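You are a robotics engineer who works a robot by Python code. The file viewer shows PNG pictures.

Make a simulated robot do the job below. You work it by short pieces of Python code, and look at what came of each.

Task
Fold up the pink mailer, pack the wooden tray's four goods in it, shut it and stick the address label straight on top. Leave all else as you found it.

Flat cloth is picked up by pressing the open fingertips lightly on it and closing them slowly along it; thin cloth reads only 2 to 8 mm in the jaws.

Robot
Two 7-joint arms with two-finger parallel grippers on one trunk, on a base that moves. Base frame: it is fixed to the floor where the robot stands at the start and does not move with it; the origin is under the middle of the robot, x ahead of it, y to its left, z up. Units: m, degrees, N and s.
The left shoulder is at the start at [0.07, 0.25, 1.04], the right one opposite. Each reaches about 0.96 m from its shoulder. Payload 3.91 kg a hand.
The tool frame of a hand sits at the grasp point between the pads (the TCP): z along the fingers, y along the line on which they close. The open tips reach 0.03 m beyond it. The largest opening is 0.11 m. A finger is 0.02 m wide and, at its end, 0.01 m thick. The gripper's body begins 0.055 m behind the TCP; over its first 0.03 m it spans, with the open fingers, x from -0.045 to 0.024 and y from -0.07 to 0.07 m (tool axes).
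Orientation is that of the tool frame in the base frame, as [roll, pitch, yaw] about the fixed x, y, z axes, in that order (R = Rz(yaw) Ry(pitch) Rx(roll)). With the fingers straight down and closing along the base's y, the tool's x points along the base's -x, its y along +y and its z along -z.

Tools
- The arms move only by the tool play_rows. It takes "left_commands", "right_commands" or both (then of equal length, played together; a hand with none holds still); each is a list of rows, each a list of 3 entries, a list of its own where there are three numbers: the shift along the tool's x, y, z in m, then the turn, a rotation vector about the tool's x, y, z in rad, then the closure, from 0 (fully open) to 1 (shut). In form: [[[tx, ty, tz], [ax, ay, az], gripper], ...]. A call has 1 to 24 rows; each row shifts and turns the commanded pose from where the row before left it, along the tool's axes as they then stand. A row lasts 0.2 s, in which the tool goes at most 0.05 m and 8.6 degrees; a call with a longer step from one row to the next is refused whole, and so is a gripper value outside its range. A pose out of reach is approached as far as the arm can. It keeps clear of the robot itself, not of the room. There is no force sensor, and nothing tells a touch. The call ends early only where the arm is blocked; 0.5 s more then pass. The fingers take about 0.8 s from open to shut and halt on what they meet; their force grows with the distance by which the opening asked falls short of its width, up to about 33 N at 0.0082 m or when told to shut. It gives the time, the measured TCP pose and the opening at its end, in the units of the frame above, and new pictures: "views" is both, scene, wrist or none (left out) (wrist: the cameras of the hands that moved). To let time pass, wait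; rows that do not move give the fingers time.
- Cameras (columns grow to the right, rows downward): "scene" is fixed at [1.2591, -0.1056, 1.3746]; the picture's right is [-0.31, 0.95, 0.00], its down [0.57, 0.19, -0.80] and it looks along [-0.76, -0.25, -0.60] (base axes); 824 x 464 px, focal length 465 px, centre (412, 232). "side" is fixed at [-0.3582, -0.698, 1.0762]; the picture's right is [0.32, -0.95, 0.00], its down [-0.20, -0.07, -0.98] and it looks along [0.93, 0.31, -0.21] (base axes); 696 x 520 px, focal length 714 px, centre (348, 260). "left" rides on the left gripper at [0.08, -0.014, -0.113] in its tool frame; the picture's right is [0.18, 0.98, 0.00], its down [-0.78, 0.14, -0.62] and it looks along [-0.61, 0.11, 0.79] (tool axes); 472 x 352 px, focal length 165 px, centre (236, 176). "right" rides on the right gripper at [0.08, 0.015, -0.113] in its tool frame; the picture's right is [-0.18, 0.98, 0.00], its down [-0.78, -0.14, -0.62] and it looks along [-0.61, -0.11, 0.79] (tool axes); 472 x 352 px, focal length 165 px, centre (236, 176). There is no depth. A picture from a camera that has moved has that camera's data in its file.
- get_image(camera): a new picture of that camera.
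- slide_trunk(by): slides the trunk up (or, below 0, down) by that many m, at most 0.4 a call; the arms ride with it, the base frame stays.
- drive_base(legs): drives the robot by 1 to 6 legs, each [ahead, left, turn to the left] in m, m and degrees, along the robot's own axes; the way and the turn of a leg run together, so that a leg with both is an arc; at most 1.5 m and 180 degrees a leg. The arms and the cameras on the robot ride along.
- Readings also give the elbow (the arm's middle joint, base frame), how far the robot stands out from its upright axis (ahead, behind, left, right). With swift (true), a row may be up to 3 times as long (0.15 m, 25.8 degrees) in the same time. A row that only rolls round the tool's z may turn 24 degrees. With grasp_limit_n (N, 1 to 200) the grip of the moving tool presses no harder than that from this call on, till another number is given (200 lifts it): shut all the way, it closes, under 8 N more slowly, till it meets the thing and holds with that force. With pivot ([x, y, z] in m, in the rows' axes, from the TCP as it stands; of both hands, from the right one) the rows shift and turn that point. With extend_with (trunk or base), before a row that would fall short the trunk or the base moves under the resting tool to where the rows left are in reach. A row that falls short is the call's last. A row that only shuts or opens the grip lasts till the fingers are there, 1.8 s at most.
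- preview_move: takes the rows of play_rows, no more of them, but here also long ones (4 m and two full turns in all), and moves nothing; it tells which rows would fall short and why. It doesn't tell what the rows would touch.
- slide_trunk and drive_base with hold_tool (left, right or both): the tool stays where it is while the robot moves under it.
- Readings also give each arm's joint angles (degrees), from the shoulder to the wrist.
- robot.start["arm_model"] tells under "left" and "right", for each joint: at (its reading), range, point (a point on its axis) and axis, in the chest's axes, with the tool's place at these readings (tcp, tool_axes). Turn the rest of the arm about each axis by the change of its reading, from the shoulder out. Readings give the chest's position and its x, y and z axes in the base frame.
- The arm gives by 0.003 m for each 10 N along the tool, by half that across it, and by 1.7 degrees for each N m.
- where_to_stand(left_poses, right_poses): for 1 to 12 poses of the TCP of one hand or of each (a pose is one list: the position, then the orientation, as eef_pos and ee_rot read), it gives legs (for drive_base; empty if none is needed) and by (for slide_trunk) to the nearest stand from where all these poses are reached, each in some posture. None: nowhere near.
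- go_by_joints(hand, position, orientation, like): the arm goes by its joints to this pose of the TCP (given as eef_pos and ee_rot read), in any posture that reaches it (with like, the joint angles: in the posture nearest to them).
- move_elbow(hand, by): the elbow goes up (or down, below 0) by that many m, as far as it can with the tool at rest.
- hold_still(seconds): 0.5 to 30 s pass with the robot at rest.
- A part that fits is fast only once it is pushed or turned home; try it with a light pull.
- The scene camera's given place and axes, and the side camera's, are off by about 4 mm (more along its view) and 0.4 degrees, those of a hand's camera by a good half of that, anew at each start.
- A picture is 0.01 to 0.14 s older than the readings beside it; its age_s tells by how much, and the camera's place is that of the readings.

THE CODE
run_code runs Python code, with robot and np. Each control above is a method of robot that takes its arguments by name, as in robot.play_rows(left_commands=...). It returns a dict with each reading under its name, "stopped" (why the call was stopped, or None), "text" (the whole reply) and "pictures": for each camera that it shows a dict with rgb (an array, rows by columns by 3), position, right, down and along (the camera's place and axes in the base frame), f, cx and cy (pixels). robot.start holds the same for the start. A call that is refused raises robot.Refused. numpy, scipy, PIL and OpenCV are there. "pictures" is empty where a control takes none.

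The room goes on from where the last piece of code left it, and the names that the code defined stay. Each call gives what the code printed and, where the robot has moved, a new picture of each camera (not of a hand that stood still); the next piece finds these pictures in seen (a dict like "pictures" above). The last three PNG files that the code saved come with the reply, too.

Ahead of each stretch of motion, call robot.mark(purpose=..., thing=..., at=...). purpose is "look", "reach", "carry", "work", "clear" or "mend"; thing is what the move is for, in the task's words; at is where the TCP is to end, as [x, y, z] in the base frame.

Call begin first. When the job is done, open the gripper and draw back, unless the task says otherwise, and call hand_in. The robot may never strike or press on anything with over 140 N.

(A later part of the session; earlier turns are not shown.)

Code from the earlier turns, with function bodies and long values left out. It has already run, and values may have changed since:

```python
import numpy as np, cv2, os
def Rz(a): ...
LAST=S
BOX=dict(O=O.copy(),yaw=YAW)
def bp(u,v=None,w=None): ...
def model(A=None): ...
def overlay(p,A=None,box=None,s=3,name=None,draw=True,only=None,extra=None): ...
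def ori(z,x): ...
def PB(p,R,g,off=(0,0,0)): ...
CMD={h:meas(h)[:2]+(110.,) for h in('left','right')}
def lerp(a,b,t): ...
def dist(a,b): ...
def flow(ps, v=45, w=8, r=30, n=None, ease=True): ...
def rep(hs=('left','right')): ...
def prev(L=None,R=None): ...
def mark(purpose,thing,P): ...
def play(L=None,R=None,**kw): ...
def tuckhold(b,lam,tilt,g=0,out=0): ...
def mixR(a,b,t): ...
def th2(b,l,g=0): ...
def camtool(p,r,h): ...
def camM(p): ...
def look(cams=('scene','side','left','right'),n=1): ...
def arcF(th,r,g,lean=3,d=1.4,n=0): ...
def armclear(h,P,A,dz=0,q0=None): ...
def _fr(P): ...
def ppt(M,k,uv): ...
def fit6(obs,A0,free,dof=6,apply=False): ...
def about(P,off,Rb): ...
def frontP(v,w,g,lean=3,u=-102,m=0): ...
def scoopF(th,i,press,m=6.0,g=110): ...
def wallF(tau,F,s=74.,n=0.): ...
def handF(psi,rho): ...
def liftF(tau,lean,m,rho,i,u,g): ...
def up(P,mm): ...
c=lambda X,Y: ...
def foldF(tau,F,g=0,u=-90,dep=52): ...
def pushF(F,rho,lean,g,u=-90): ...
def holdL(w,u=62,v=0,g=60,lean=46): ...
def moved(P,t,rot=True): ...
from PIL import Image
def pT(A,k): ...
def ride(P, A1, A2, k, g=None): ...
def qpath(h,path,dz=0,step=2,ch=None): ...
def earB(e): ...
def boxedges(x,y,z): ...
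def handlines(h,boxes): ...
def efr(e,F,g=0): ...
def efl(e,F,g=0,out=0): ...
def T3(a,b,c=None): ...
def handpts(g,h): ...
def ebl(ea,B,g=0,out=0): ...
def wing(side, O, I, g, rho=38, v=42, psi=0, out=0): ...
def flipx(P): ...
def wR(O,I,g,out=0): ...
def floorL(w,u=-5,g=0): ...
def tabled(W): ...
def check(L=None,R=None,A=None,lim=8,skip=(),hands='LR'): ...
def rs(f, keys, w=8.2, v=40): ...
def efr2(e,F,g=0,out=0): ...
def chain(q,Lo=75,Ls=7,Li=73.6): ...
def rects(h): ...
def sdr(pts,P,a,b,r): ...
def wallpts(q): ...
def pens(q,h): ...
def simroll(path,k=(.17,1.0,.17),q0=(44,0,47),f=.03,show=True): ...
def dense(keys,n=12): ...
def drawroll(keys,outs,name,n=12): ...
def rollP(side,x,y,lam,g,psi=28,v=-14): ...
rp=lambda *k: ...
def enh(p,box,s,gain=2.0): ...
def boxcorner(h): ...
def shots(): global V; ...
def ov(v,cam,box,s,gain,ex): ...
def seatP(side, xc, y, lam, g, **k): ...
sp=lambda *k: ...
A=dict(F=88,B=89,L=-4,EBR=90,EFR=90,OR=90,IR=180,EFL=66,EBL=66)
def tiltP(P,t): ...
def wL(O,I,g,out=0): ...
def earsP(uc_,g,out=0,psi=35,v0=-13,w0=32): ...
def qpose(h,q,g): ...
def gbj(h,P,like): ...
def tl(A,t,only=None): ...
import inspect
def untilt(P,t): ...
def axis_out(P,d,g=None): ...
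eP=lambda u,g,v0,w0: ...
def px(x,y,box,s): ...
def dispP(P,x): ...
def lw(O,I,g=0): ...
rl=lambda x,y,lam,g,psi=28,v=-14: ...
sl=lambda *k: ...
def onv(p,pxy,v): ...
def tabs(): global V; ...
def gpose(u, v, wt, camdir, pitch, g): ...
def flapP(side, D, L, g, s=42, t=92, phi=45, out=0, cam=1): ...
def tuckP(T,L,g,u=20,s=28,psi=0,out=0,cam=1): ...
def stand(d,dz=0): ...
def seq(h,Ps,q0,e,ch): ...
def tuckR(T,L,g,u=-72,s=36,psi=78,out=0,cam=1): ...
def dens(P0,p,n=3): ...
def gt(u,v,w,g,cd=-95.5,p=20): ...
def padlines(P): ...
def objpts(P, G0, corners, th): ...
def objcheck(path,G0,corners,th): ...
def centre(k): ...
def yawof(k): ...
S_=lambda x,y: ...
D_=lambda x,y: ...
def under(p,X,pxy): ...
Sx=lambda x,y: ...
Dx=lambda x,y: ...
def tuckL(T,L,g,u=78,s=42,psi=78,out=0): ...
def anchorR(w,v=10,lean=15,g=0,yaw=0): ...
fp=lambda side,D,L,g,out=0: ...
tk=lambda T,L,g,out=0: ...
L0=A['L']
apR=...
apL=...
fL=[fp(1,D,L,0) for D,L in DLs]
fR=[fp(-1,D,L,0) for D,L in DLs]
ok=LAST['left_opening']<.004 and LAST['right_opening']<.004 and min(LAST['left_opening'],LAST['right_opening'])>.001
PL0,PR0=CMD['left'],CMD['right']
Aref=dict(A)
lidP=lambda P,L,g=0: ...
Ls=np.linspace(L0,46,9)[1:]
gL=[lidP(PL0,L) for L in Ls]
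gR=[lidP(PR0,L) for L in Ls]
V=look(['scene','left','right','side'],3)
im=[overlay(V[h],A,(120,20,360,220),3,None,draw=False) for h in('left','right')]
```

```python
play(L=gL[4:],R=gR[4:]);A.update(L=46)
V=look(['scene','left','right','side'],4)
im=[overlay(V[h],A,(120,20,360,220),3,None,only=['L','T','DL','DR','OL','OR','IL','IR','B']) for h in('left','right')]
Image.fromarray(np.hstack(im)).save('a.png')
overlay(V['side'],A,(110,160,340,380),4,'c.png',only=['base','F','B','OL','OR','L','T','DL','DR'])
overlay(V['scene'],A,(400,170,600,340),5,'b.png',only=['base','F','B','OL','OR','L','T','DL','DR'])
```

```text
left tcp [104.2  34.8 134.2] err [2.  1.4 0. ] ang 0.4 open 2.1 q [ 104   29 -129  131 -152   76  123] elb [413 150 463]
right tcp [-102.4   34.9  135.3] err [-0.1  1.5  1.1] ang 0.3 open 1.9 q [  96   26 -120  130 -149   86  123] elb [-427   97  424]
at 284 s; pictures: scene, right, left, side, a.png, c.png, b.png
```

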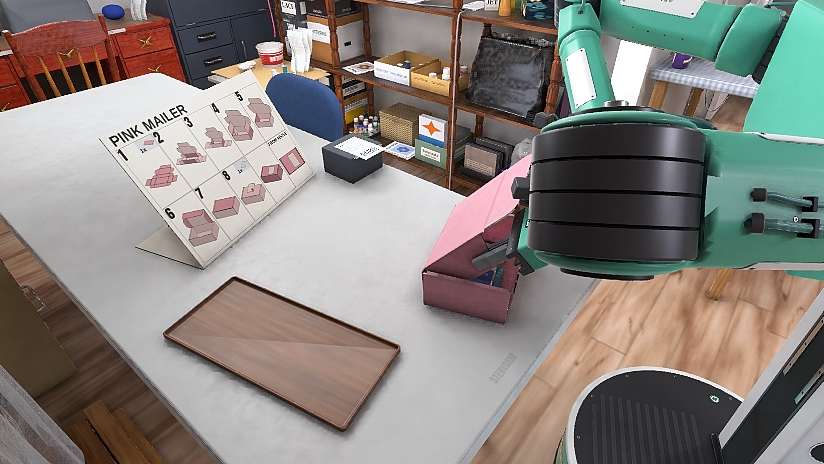

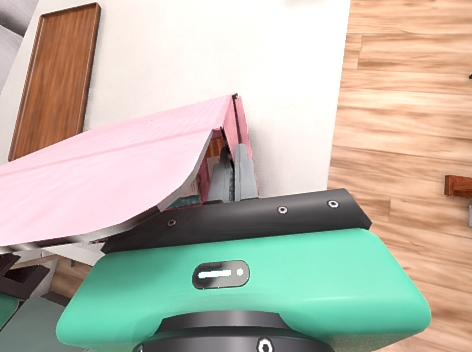

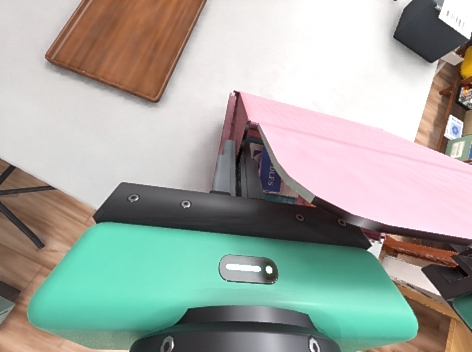

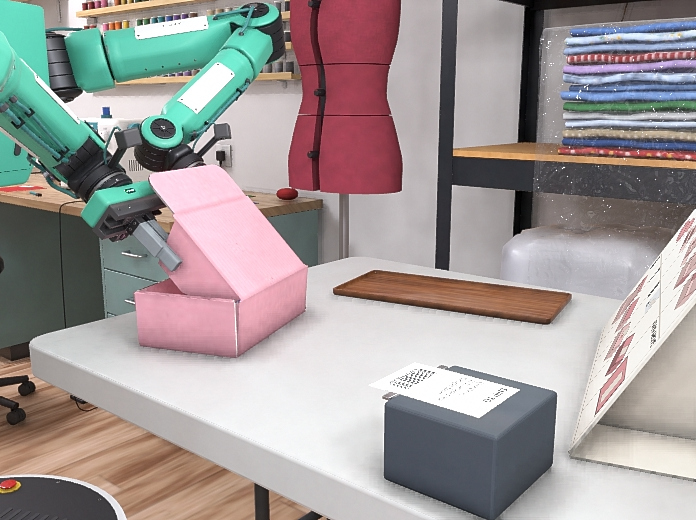

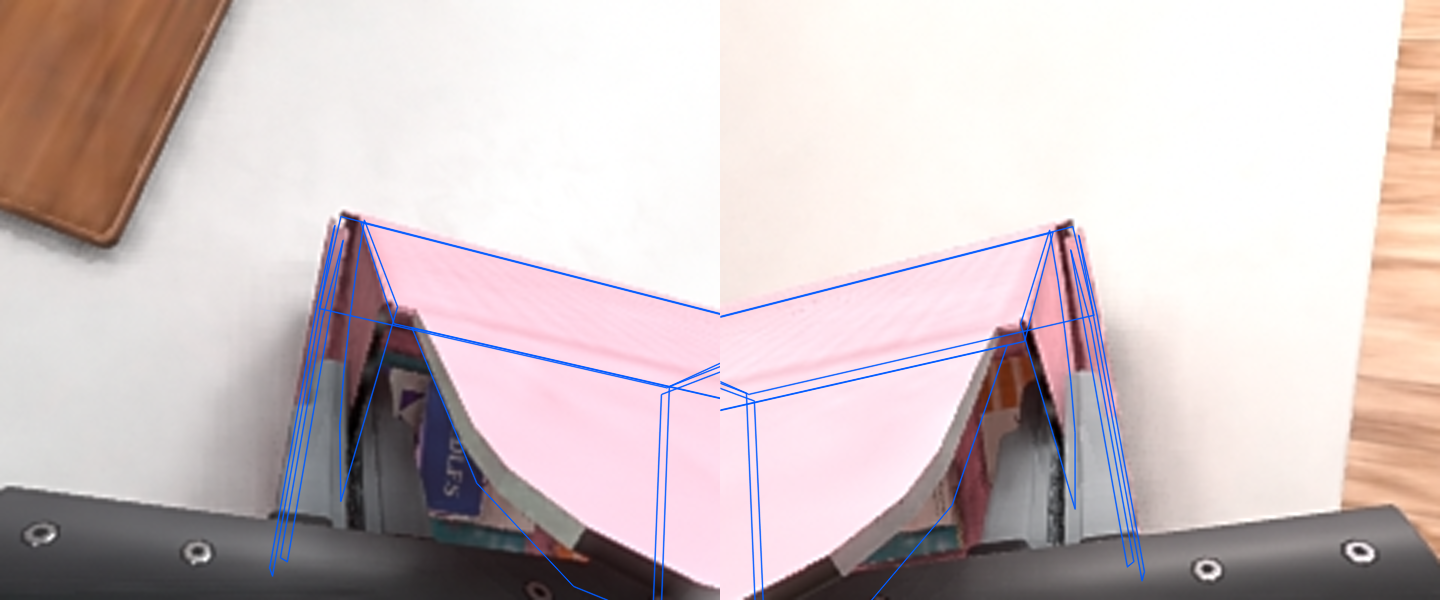

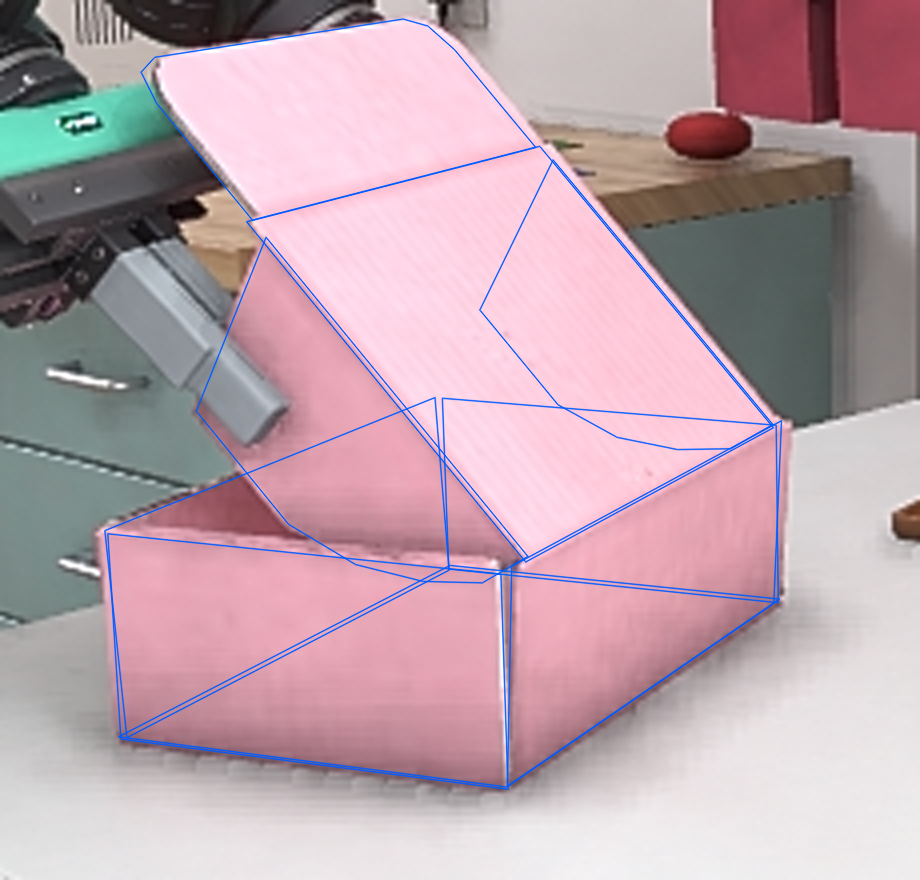

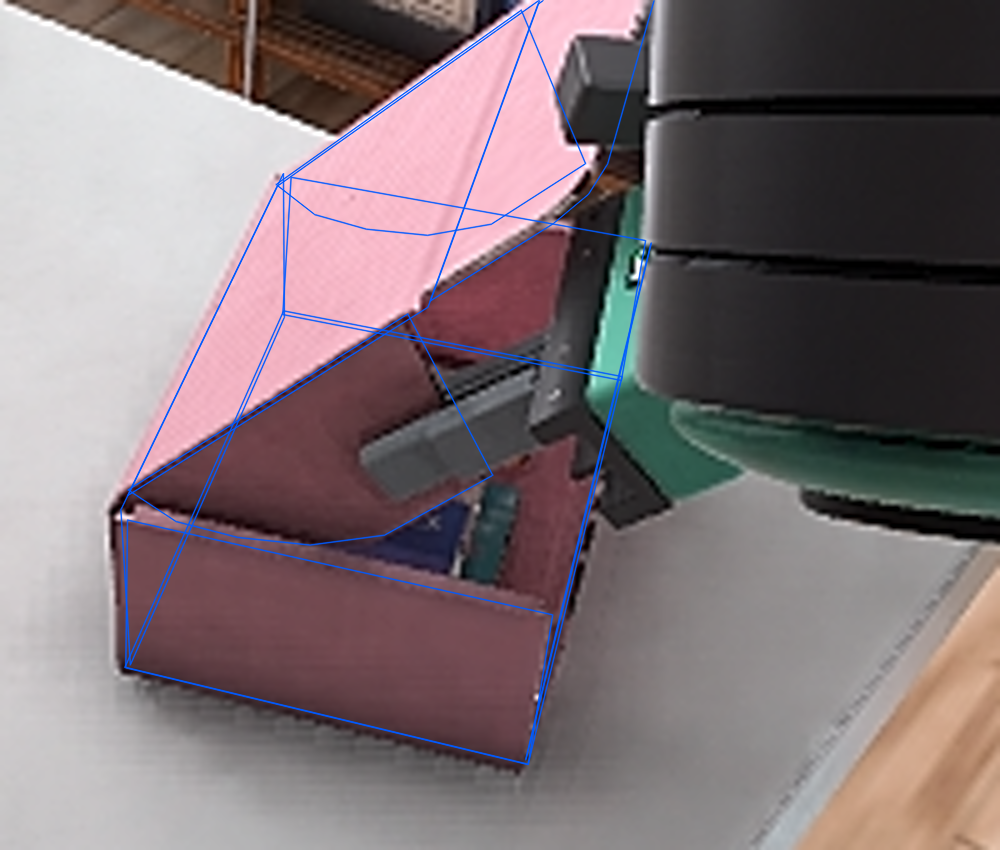

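```python
BOX['O']=bp(.5,-1.2,0)
src=inspect.getsource(model).replace('-297','-296').replace('-366','-364').replace('-361','-359').replace('-348','-346')
exec(src);M0=model()
def tuckL(T,L,g,u=78,s=42,psi=78,out=0):
    ps=np.radians(psi);z=np.array([-np.sin(ps),np.cos(ps),0]);xx=np.array([np.cos(ps),np.sin(ps),0])
    P=PB(np.array([u,-296-s,-1.3])-z*out,ori(z,xx),g,off=(0,0,30))
    return ride(P,{},{'B':A['B'],'L':L,'T':T},'T')
def shift(P,d,g=None): return (P[0]+Rz(BOX['yaw'])@(np.array(d,float)/1000),P[1],P[2] if g is None else g)
Fo=(CMD['left'][0],CMD['left'][1],20.)
W1=axis_out(Fo,48,24);W2=shift(lerp(axis_out(Fo,70,30),tk(0,46,30,60),.5),(18,0,0))
trL=[Fo]+flow([Fo,W1,W2,tk(0,46,30,50),tk(0,46,28,30)],r=25,v=42)
print(len(trL));check(L=dens(CMD['left'],trL,2)[2:],A=A,lim=18,hands='L');qpath('left',trL);prev(L=trL)
```

```text
18
clear: {'L-R': (91.2, 0), 'L.f+/DL': (9.6, 2), 'L.f-/DL': (10.1, 0), 'L.f+/T': (16.6, 33), 'L.f-/T': (16.5, 33)}
0 [ 104   28 -129  130 -152   75  123] err 0.0 [411 147 462]
2 [ 104   35 -123  137 -147   74  120] err 0.0 [452 173 463]
4 [ 107   46 -121  137 -138   58  117] err 0.0 [506 222 463]
6 [ 109   54 -122  134 -124   42  109] err 0.0 [542 266 463]
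8 [ 112   59 -126  130  -99   28   92] err 0.0 [562 297 463]
10 [ 114   61 -131  124  -58   21   59] err 0.0 [569 310 463]
12 [ 114   60 -135  119  -14   25   24] err 0.0 [568 309 463]
14 [ 113   58 -140  114   15   36    5] err 0.0 [560 295 463]
16 [ 111   53 -144  110   34   48   -4] err 0.0 [544 269 463]
17 [ 110   51 -144  110   38   49   -6] err 0.0 [535 256 463]
preview: every row is in reach
at 284 s; pictures: scene, side
```

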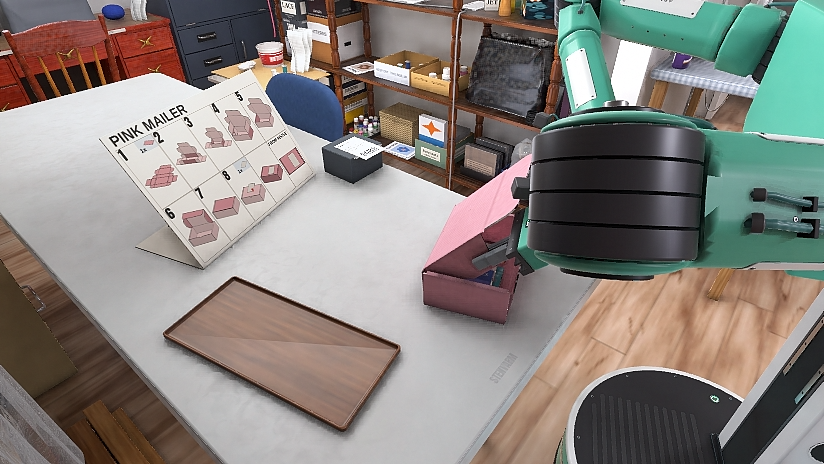

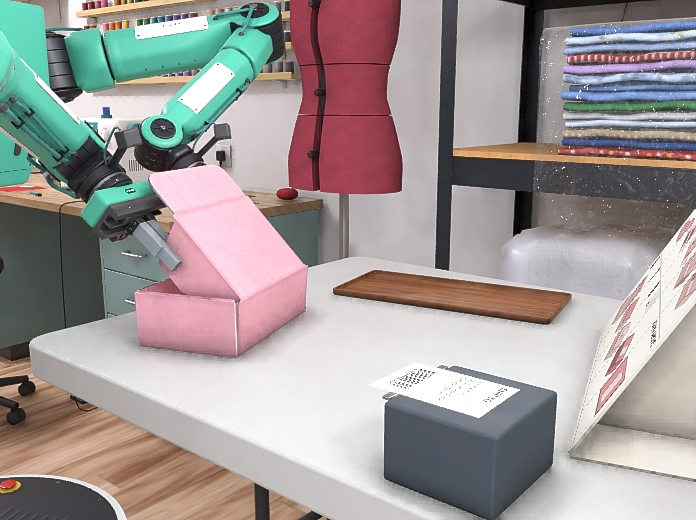

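```python
mark('reach','tuck of the pink mailer',tk(0,46,0))
play(L=trL);rep(['right'])
A.update(DL=87)
V=look(['scene','left','right','side'],4)
overlay(V['left'],A,(100,20,400,240),4,'a.png',only=['L','T','DL','DR','OL','IL','F'],extra=padlines(tk(0,46,24)))
overlay(V['side'],A,(110,150,340,380),4,'c.png',only=['base','F','B','OL','OR','L','T','DL','DR'])
```

```text
left tcp [141.9  50.3 213.7] err [1.2 1.8 0.8] ang 0.2 open 27.7 q [ 70  64 -91 111  -4  41  29] elb [576 324 323]
right tcp [-101.1   36.5  133.3] err [ 1.7  1.8 -0.9] ang 0.3 open 1.9 q [  97   26 -120  130 -148   86  122] elb [-427   98  419]
at 289 s; pictures: scene, left, side, a.png, c.png
```

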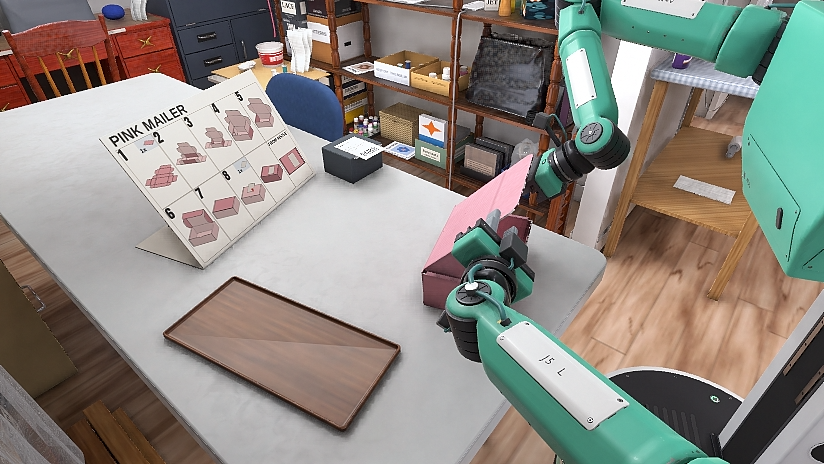

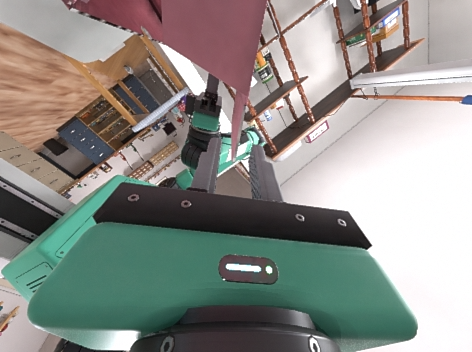

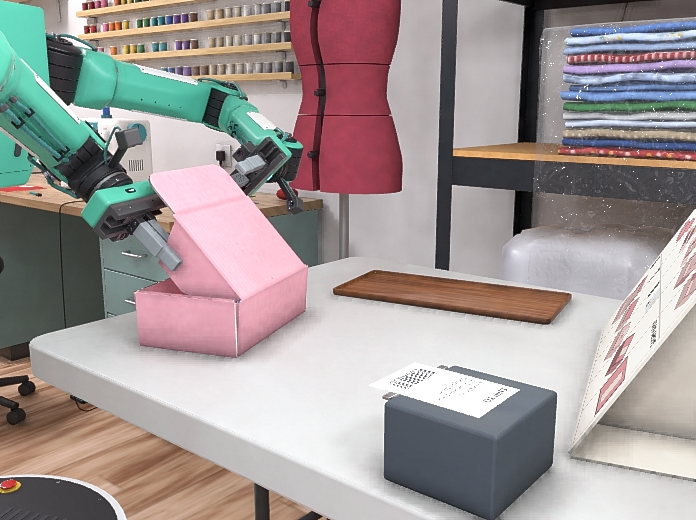

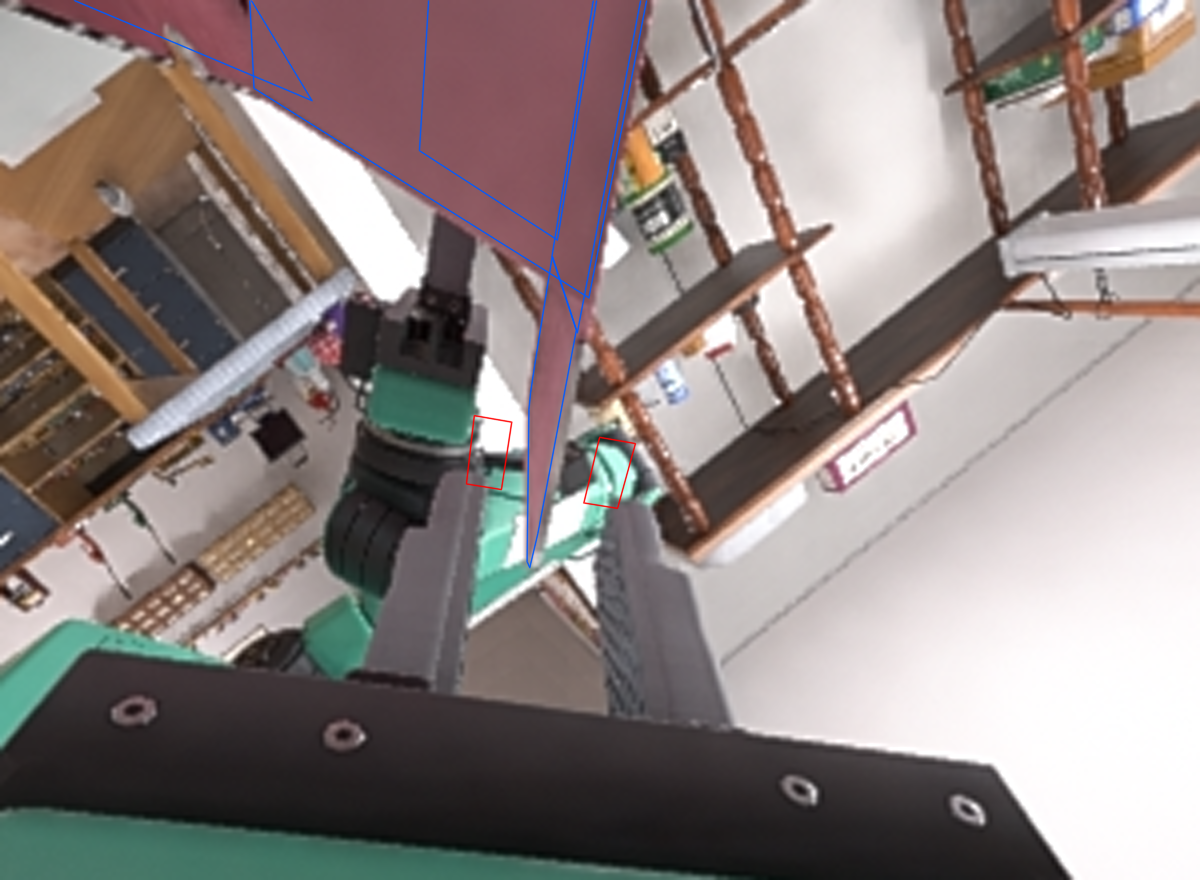

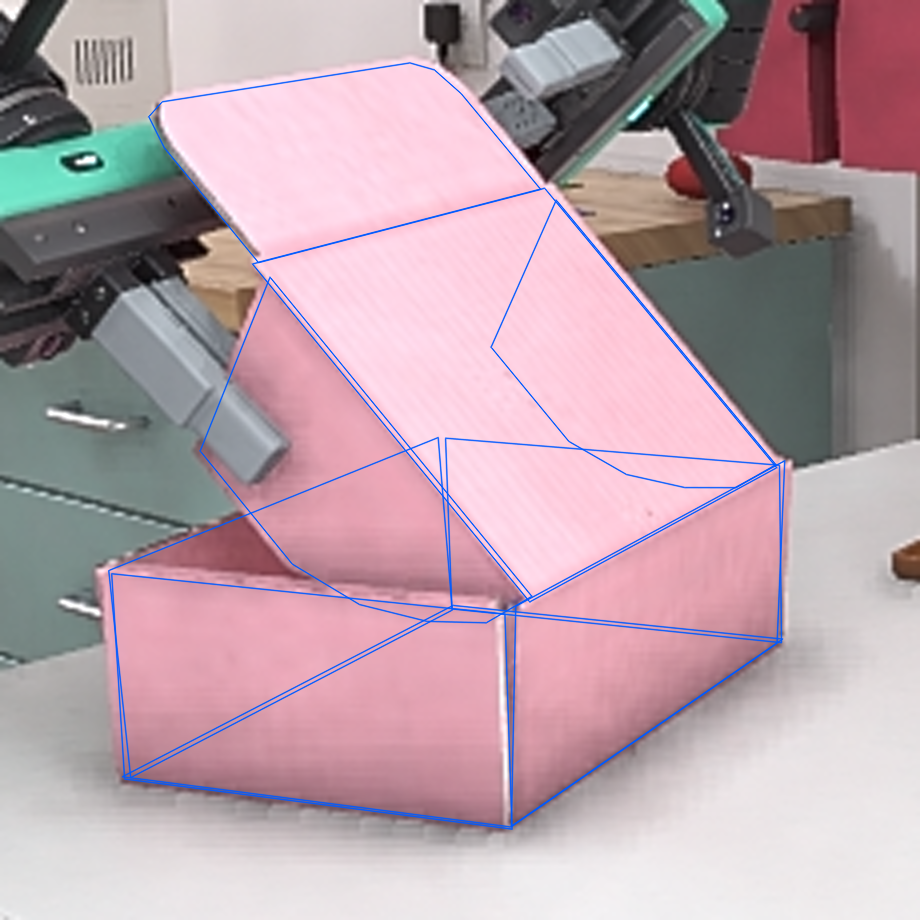

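```python
play(L=[tk(0,46,22,10),tk(0,46,14,0),tk(0,46,0)]);rep(['right'])
Fo=(CMD['right'][0],CMD['right'][1],20.)
W1=axis_out(Fo,48,24)
W2=shift(lerp(axis_out(Fo,55,16),anchorR(140),.45),(-52,8,0),12)
W3=shift(anchorR(112),(-16,0,0),0)
trR=[Fo]+flow([Fo,W1,W2,W3,anchorR(84)],r=18,v=42)
A.update(DR=87)
print(len(trR));check(R=dens(CMD['right'],trR,3)[6:],A=A,lim=18,hands='R');qpath('right',trR,step=3);prev(R=trR)
```

```text
left tcp [109.3  48.4 212.1] err [-1.6  1.6  1.2] ang 0.3 open 1.9 q [ 70  60 -92 112  -4  37  29] elb [566 304 319]
right tcp [-101.6   36.4  133.1] err [ 1.2  1.8 -1.1] ang 0.4 open 1.9 q [  96   26 -120  130 -149   86  122] elb [-427   96  421]
16
clear: {'L-R': (133.1, 0), 'R.f+/DR': (4.2, 41), 'R.f-/DR': (3.7, 41), 'R.f+/OR': (11.7, 41), 'R.f+/IR': (13.5, 41), 'R.f-/EFR': (17.7, 41), 'R.f-/OR': (11.7, 41), 'R.f-/IR': (13.5, 41), 'R.body/L': (17.5, 41), 'R.body/DR': (17.2, 41)}
0 [  96   27 -120  130 -149   85  122] err 0.0 [-427   97  421]
3 [  97   36 -115  138 -146   82  106] err 0.0 [-484  125  421]
6 [  98   49 -113  136 -136   63   71] err 0.0 [-557  181  421]
9 [  98   52 -111  129 -116   54   34] err 0.0 [-570  194  421]
12 [  98   48 -109  119  -95   56   -2] err 0.0 [-547  172  421]
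15 [  97   39 -113  109  -86   56  -21] err 0.0 [-503  137  421]
preview: every row is in reach
at 291 s; pictures: scene, left, side
```

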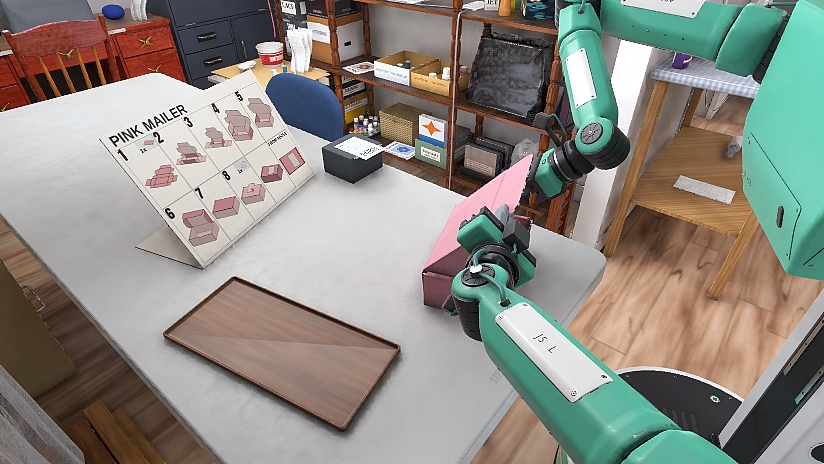

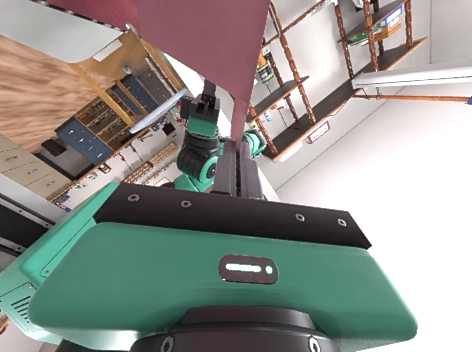

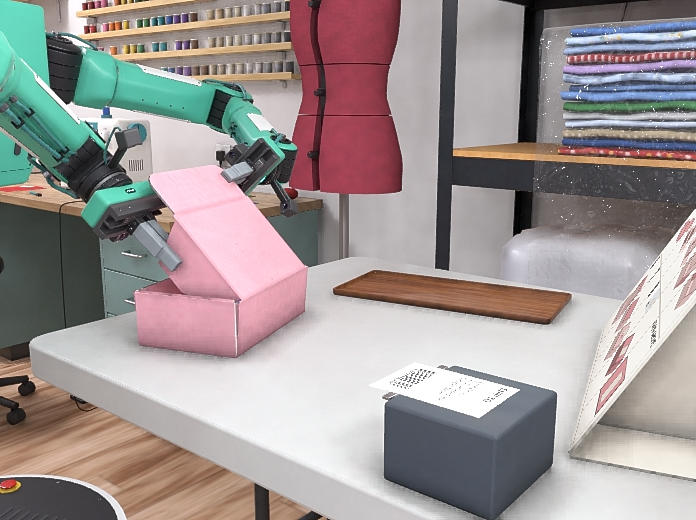

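```python
mark('reach','right side wall of the pink mailer (to hold it down)',anchorR(70))
play(R=trR);rep(['left'])
V=look(['scene','left','right','side'],4)
overlay(V['right'],A,(140,60,360,220),5,'a.png',only=['L','T','DR','OR','IR','F','B'],extra=padlines(anchorR(73.3)))
overlay(V['side'],A,(110,150,340,380),4,'c.png',only=['base','F','B','OL','OR','L','T','DL','DR'])
```

```text
right tcp [-127.8   11.2  112. ] err [ 1.1  1.2 -0.1] ang 0.2 open 0.0 q [ 105   36 -123  110  -81   49  -20] elb [-488  132  465]
left tcp [109.2  48.8 211.9] err [-1.7  2.   1. ] ang 0.2 open 1.9 q [ 71  60 -92 112  -4  37  29] elb [566 304 319]
at 294 s; pictures: scene, right, side, a.png, c.png
```

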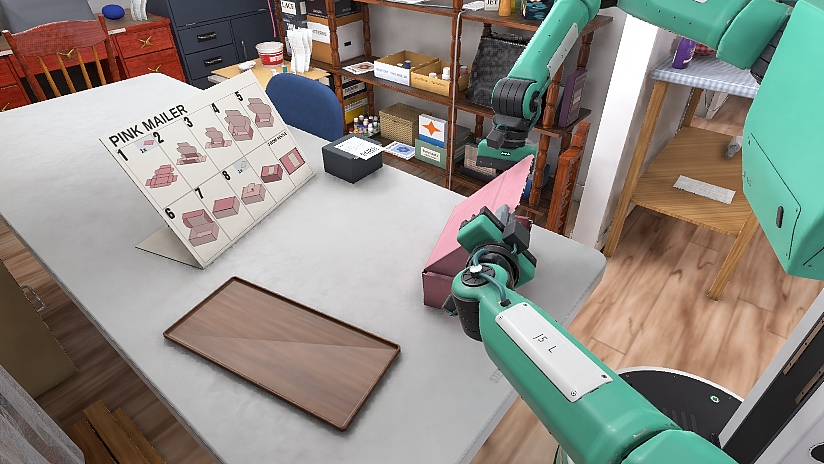

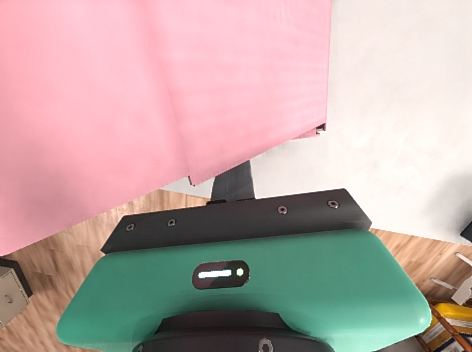

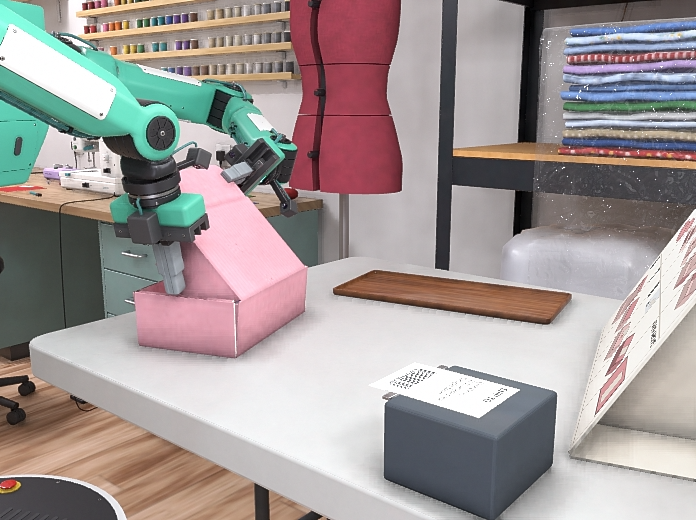

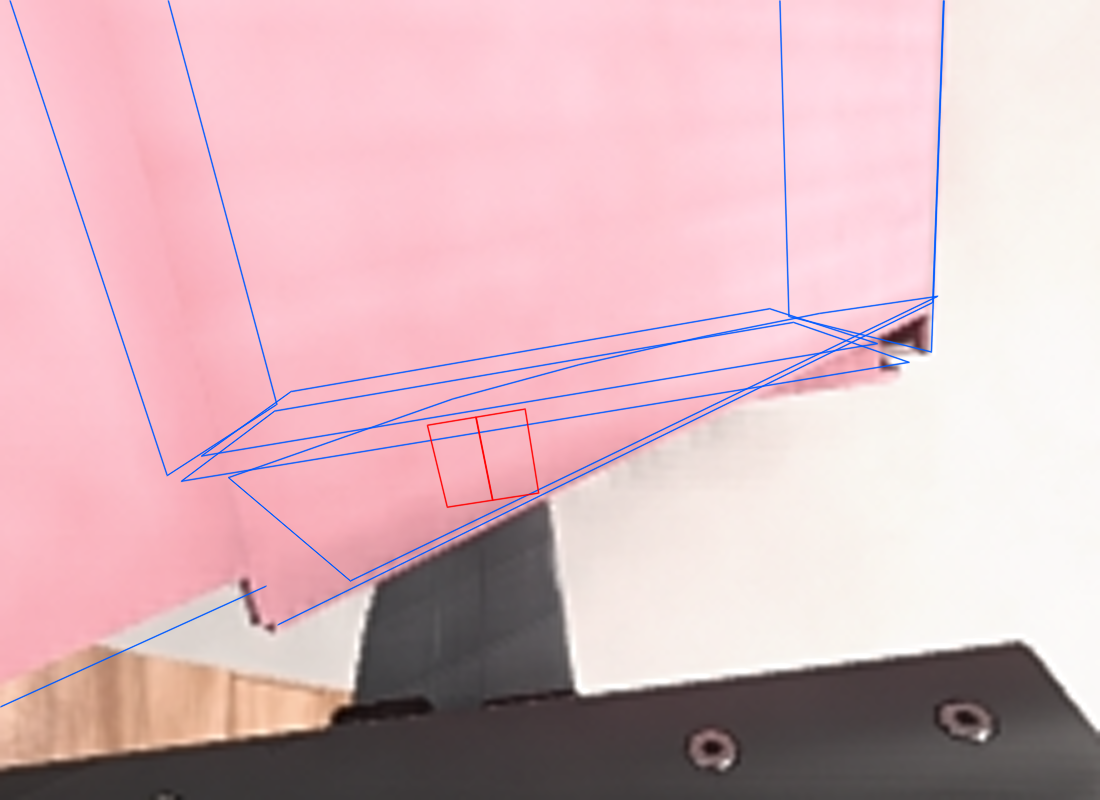

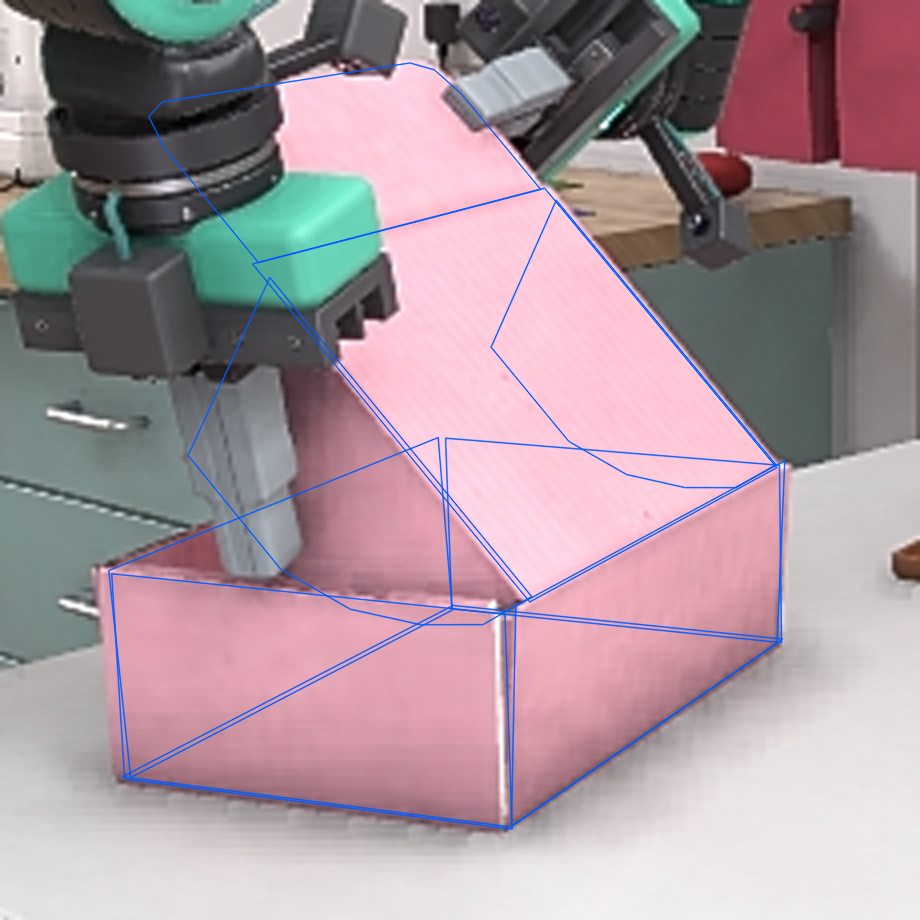

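```python
Pk=CMD['left'];Ak=dict(A);Ak['T']=0
BOX['O']=bp(0,.8,0)
tq=lambda T,L,g=0,B=None: ride(Pk,Ak,{**Ak,'T':T,'L':L,'B':B or Ak['B']},'T',g)
An=shift(anchorR(66.5),(1,0,0))
mark('work','tuck of the pink mailer',tq(99,52))
play(R=[shift(anchorR(74),(1,0,0)),An])
Ts=[7,14,22,30,38,46,54]
prev(L=[tq(T,46) for T in Ts]+[tq(T,L) for T,L in[(62,46),(70,46),(78,46),(86,46),(93,47),(99,49),(99,56),(99,63),(99,71)]])
play(L=[tq(T,46) for T in Ts]);rep(['right'])
A.update(T=54)
V=look(['scene','left','right','side'],4)
overlay(V['left'],A,(100,20,400,240),4,'a.png',only=['L','T','DL','OL','IL','F'])
overlay(V['side'],A,(110,150,340,380),4,'c.png',only=['base','F','B','OL','OR','L','T','DL','DR'])
```

```text
right tcp [-127.1   12.2  102.8] err [0.9 2.2 8.2] ang 0.4 open 0.0 q [ 104   36 -125  110  -82   47  -20] elb [-486  131  460]
preview: every row is in reach
left tcp [110.8  61.  176.8] err [-0.1  1.9 -0.2] ang 0.5 open 2.0 q [ 51  59 -75 111 -10  38 -25] elb [560 331 252]
right tcp [-127.    12.   102.8] err [1.  2.  8.2] ang 0.4 open 0.0 q [ 104   35 -125  110  -82   47  -20] elb [-482  128  462]
at 297 s; pictures: scene, right, left, side, a.png, c.png
```

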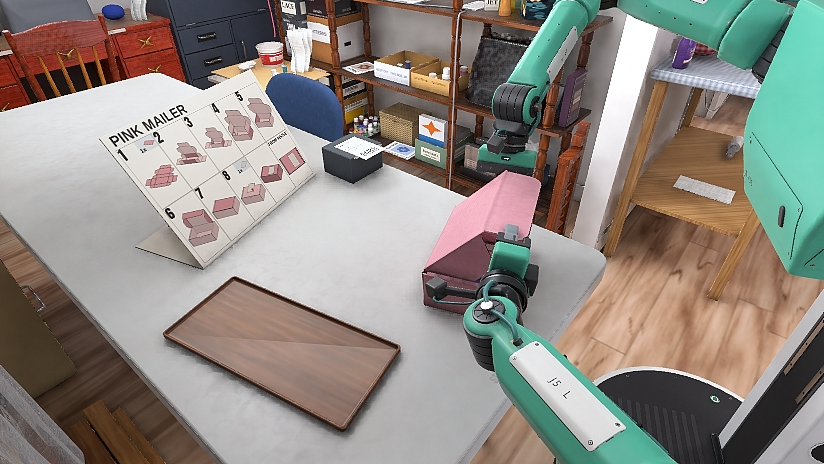

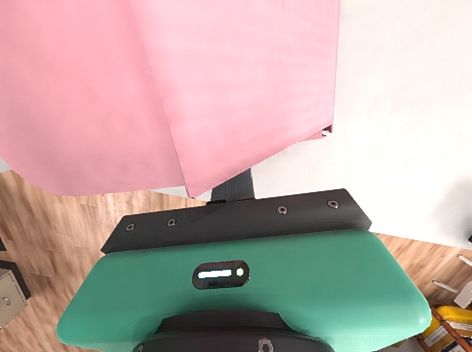

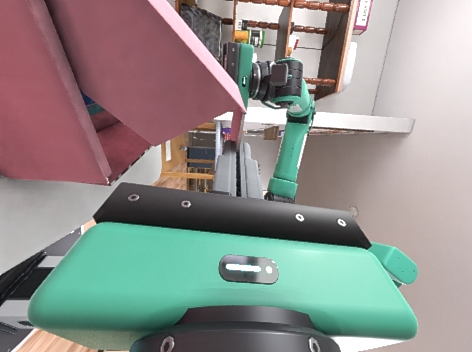

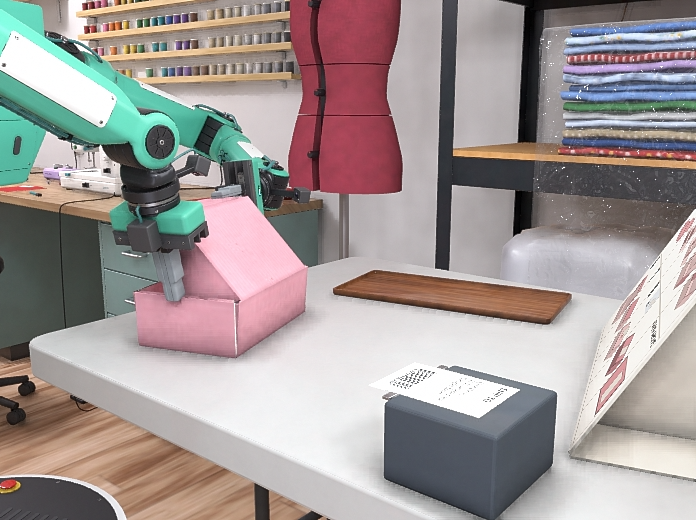

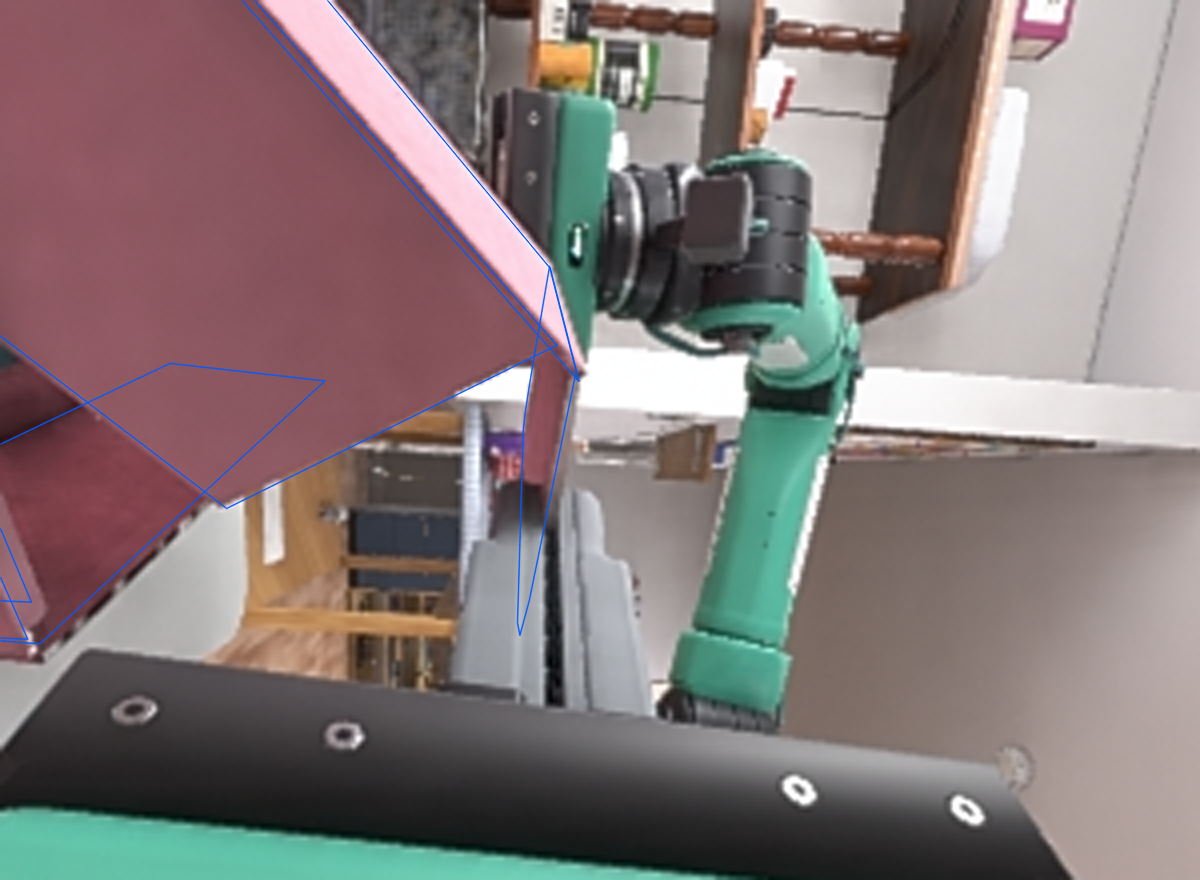

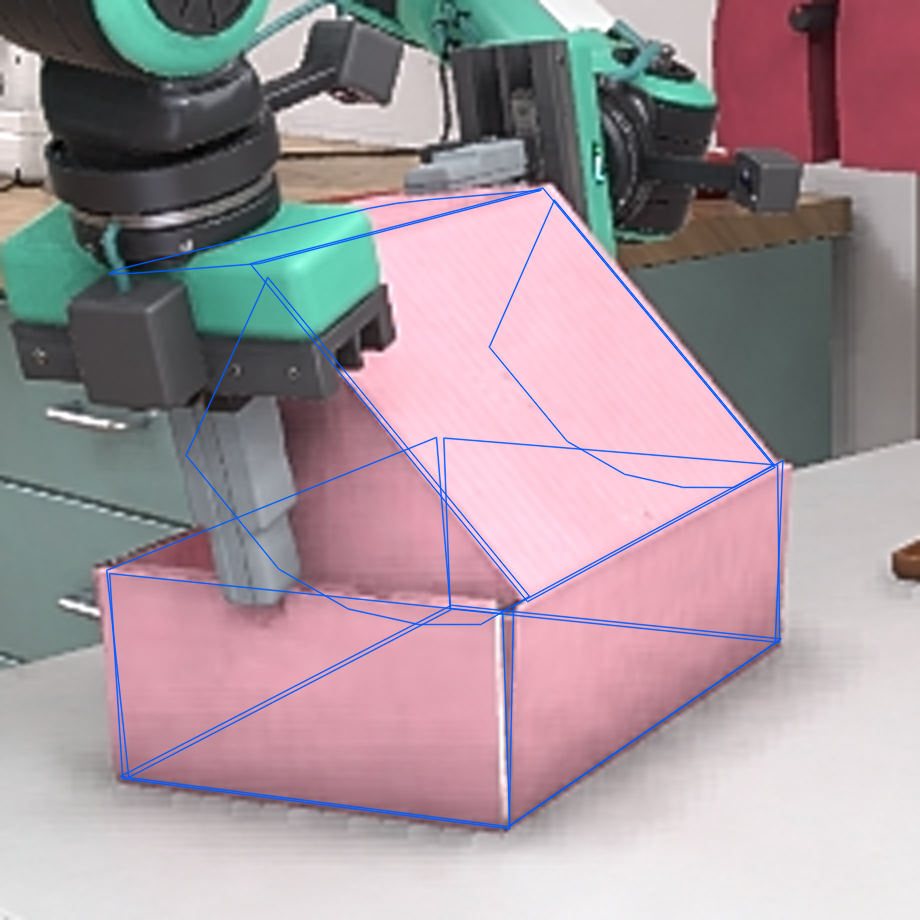

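```python
ks=[(61,47),(68,48),(75,49),(81,51),(87,53),(92,56),(96,59),(100,62)]
pL=[tq(T,L) for T,L in ks]
print([np.round(dist(a,b),1).tolist() for a,b in zip([CMD['left']]+pL,pL)])
check(L=pL+[tq(102,71)],A=[{**A,'T':T,'L':L} for T,L in ks+[(102,71)]],lim=30,hands='L',skip=('T','DL'))
play(L=pL);rep(['right'])
A.update(T=100,L=62)
V=look(['scene','left','right','side'],4)
overlay(V['left'],A,(60,40,360,240),4,'a.png',only=['L','T','DL','OL','IL','F'])
overlay(V['side'],A,(100,200,320,370),5,'c.png',only=['base','F','B','OL','OR','L','T','DL','DR'])
overlay(V['right'],A,(40,0,380,230),3,'b.png',only=['L','T','F'])
```

```text
[[7.3, 8.0], [7.1, 8.0], [6.9, 8.0], [8.3, 8.0], [8.0, 8.0], [9.5, 8.0], [8.8, 7.0], [8.5, 7.0]]
clear: {'L-R': (152.1, 0), 'L.f+/L': (27.0, 0), 'L.f-/L': (25.0, 8), 'L.wrist/table': (20.4, 8), 'L.f-/EFL': (6.4, 8), 'L.f-/OL': (5.1, 8), 'L.f-/IL': (5.6, 8), 'L.f+/F': (9.9, 8), 'L.f+/EFL': (8.6, 8), 'L.f+/OL': (7.6, 8), 'L.f+/IL': (8.1, 8), 'L.f-/F': (15.9, 8)}
left tcp [111.   63.5 113.1] err [0.2 3.6 0.4] ang 0.5 open 1.9 q [ 32  51 -58 102 -21  50 -85] elb [525 355 170]
right tcp [-126.5   11.7  103.4] err [1.5 1.7 8.8] ang 0.4 open 0.0 q [ 104   35 -124  110  -81   47  -21] elb [-482  126  461]
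at 299 s; pictures: scene, left, side, a.png, c.png, b.png
```

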